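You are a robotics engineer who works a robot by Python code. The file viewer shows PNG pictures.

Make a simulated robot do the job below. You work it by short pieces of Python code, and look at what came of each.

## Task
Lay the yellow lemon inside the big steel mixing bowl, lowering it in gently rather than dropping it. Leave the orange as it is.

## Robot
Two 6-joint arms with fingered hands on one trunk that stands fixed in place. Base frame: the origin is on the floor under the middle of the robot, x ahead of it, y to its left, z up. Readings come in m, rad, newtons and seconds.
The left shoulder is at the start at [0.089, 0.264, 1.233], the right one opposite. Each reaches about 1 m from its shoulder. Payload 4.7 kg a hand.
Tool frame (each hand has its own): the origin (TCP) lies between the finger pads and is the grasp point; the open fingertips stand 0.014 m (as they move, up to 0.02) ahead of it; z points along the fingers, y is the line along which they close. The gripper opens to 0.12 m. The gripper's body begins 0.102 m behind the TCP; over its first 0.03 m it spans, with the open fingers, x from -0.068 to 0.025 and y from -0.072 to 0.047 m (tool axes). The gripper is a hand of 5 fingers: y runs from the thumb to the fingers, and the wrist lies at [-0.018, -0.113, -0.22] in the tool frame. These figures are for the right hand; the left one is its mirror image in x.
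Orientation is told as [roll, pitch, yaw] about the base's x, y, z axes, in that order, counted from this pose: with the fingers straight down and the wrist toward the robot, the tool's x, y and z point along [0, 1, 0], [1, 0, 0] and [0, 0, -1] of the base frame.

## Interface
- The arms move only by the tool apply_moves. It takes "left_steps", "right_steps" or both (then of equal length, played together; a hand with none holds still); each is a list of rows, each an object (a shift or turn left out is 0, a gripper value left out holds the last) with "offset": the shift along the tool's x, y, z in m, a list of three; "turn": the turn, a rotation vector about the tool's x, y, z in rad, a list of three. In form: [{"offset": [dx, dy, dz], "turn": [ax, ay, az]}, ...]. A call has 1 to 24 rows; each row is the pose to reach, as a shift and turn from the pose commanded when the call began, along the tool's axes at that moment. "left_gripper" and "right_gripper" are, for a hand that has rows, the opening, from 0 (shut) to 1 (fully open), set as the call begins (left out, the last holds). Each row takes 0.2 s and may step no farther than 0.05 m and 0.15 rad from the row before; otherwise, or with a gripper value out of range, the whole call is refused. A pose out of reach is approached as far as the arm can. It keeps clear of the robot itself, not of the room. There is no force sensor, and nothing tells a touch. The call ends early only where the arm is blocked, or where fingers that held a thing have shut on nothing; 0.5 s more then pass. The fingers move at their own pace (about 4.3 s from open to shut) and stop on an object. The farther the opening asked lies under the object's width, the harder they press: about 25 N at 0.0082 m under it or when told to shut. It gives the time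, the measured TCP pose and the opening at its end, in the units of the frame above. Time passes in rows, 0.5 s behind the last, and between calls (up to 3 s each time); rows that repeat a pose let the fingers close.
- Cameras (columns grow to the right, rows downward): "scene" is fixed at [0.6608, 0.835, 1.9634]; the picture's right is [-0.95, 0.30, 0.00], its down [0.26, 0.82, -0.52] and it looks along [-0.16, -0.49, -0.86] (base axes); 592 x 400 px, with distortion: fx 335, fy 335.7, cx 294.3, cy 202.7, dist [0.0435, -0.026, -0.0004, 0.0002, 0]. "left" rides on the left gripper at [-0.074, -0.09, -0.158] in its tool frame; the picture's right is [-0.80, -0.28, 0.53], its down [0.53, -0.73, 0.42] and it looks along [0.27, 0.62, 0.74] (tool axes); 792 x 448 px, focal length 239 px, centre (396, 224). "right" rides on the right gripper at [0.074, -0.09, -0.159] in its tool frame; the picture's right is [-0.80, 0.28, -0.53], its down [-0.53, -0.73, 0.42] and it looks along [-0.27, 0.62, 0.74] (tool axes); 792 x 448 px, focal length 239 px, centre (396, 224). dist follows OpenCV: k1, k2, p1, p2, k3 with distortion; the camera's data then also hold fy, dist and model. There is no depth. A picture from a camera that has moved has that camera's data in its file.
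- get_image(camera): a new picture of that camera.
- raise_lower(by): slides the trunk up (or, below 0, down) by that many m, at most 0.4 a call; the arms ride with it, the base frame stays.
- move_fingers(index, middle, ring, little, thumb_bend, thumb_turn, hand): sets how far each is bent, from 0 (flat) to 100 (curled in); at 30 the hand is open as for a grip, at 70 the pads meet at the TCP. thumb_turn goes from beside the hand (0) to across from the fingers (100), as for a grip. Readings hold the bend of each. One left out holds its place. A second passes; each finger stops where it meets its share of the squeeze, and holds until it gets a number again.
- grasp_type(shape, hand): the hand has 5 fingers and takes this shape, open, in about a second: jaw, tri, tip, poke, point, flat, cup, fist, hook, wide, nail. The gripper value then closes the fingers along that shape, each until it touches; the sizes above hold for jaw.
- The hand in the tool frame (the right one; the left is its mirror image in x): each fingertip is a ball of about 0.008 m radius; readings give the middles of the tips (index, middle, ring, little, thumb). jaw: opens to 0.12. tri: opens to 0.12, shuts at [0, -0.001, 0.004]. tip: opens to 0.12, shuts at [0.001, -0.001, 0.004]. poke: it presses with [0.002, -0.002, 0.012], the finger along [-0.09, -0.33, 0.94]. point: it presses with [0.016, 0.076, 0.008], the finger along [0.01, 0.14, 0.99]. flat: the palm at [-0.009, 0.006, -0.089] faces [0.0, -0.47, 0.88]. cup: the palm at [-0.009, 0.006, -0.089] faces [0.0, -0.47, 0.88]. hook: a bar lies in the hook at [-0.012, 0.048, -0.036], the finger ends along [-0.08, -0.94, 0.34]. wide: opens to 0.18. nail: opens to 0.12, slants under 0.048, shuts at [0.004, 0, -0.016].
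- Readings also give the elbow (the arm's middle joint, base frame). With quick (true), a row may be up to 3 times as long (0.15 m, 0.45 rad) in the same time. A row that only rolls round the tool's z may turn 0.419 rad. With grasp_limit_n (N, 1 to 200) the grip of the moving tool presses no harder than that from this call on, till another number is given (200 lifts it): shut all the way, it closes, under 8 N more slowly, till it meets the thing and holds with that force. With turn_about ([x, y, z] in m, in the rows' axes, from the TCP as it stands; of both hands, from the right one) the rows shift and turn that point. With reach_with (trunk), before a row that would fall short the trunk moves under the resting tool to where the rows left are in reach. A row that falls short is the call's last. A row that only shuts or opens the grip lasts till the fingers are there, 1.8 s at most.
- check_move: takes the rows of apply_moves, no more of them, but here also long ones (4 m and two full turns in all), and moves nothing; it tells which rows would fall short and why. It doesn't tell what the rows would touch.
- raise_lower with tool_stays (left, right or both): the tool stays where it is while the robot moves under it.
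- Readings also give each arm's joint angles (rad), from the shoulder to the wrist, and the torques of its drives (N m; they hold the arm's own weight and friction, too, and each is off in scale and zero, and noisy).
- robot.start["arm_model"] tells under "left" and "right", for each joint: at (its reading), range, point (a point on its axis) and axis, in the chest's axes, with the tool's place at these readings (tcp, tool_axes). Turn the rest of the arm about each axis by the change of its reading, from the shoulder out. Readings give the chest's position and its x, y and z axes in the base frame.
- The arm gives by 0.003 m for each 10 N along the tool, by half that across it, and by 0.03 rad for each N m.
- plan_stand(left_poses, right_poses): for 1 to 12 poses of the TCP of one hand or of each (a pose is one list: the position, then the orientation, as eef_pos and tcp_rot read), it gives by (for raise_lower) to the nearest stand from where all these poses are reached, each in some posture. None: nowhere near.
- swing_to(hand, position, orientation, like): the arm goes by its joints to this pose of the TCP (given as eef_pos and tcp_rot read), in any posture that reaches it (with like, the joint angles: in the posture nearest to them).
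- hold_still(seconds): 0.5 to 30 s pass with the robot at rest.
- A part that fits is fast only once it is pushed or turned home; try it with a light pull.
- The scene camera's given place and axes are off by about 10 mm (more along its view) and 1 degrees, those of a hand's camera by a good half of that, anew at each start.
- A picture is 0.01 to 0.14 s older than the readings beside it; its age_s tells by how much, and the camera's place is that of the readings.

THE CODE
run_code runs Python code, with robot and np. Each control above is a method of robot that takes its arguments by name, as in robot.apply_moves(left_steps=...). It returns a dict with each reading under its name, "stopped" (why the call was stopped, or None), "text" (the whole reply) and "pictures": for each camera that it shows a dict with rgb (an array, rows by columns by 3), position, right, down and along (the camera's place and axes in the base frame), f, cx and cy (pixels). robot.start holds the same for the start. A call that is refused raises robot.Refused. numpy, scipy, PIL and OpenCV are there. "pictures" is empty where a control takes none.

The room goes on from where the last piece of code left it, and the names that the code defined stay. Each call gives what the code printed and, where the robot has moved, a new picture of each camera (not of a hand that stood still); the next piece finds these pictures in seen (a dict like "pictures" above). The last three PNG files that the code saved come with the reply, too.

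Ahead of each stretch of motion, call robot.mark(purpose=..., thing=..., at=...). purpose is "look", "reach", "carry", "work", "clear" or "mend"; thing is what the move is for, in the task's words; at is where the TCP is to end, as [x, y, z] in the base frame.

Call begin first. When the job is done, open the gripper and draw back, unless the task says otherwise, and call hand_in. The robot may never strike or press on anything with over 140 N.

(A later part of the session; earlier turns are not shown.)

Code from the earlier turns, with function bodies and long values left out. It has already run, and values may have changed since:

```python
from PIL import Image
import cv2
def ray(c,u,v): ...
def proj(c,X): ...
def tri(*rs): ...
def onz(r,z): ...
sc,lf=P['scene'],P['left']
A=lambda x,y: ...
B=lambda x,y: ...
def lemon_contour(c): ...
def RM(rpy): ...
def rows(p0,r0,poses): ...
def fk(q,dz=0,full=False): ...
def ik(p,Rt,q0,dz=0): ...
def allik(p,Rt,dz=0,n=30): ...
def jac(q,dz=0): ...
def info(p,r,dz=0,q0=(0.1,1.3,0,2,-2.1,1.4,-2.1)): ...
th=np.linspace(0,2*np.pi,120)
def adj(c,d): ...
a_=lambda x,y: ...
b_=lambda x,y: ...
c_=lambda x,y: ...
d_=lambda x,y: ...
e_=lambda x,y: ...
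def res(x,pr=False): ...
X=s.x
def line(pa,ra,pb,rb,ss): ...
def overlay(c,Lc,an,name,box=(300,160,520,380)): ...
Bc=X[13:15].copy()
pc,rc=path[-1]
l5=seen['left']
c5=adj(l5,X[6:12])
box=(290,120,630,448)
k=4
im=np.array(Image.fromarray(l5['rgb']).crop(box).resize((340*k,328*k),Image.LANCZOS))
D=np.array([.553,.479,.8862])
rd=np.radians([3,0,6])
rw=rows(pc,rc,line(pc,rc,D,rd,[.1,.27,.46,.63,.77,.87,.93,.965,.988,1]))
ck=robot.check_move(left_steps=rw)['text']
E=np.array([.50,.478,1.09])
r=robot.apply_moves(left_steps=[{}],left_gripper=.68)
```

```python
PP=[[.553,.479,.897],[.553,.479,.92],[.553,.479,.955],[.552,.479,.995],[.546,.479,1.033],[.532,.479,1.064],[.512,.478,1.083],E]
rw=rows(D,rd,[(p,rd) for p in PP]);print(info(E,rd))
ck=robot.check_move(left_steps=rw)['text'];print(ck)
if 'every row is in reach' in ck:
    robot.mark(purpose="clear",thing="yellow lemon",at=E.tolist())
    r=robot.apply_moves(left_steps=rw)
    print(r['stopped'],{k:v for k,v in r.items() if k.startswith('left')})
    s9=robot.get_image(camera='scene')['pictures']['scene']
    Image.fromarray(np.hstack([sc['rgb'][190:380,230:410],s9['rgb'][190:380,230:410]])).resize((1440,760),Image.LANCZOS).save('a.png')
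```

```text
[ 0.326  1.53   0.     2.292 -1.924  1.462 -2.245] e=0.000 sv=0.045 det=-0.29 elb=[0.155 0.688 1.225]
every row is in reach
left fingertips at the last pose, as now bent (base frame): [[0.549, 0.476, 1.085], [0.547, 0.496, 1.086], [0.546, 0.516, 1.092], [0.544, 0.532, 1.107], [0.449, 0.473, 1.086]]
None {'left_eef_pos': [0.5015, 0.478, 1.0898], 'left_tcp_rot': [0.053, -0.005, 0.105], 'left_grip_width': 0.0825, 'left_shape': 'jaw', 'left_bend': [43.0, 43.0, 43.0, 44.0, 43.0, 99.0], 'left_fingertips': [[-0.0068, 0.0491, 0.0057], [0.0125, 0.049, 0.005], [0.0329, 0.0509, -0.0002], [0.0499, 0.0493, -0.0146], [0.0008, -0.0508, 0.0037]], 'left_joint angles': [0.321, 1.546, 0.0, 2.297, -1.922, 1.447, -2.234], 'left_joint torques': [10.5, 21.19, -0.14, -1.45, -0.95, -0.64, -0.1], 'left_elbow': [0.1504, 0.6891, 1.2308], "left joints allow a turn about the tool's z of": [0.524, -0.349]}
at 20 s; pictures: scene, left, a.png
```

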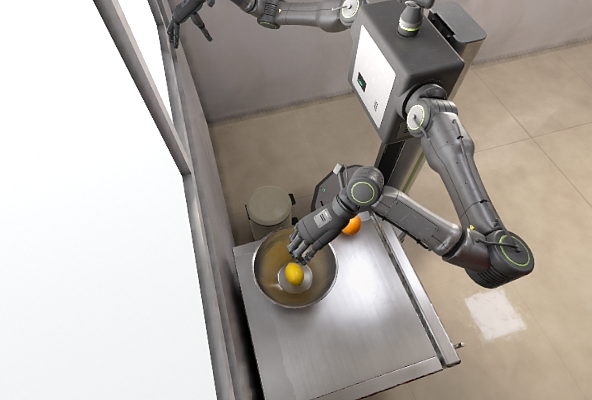

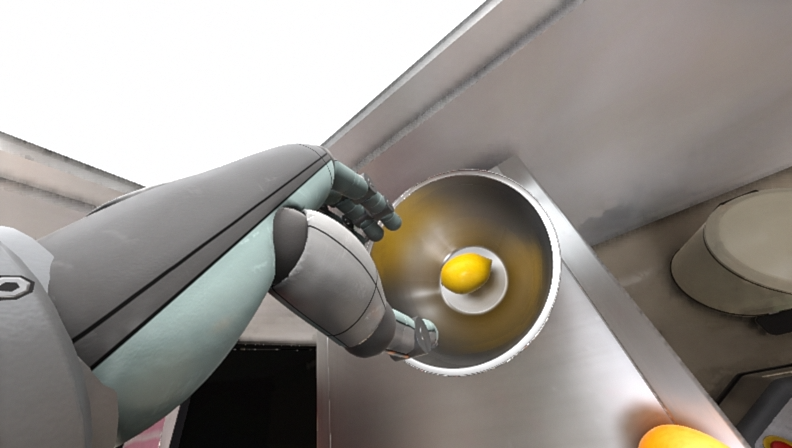

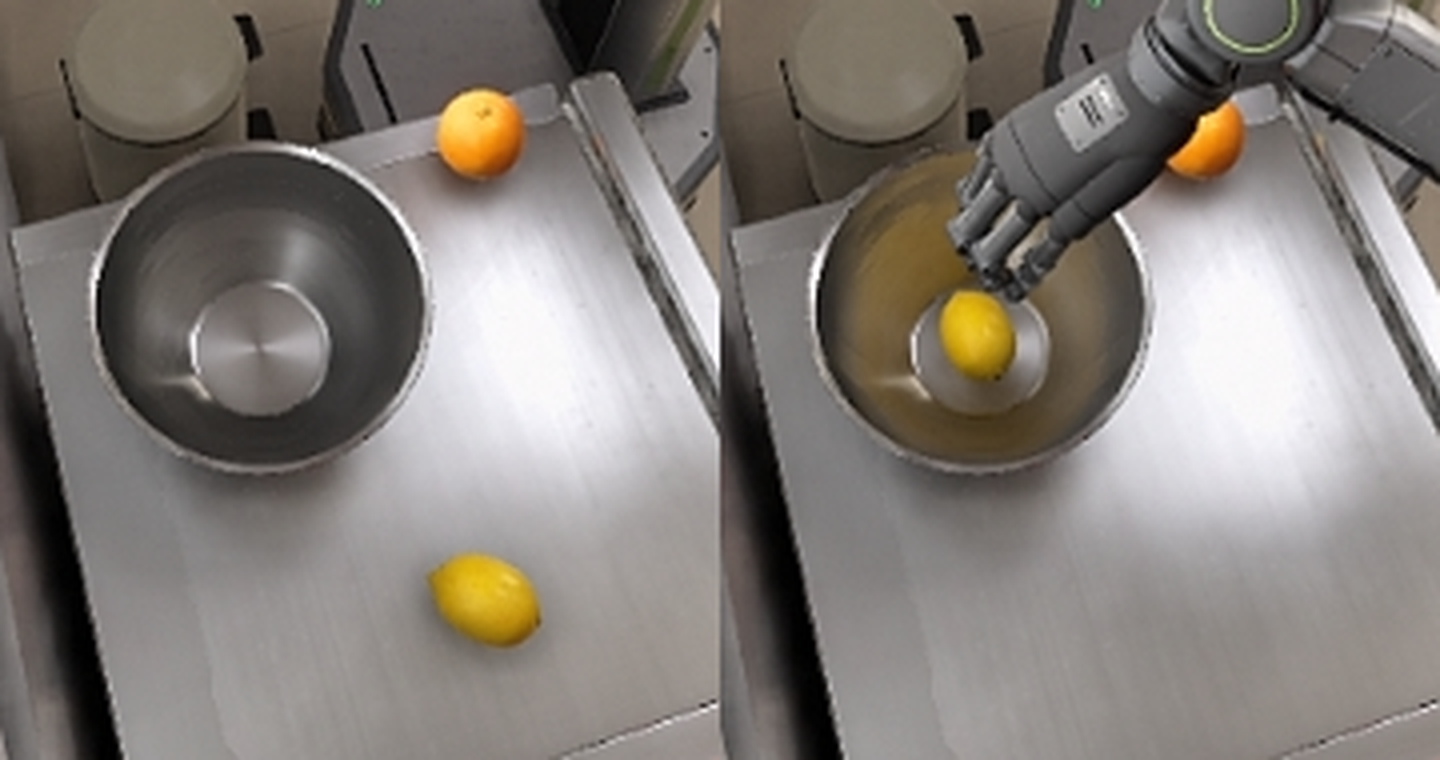

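Request:
hand_in()

```text
Handed in.
```

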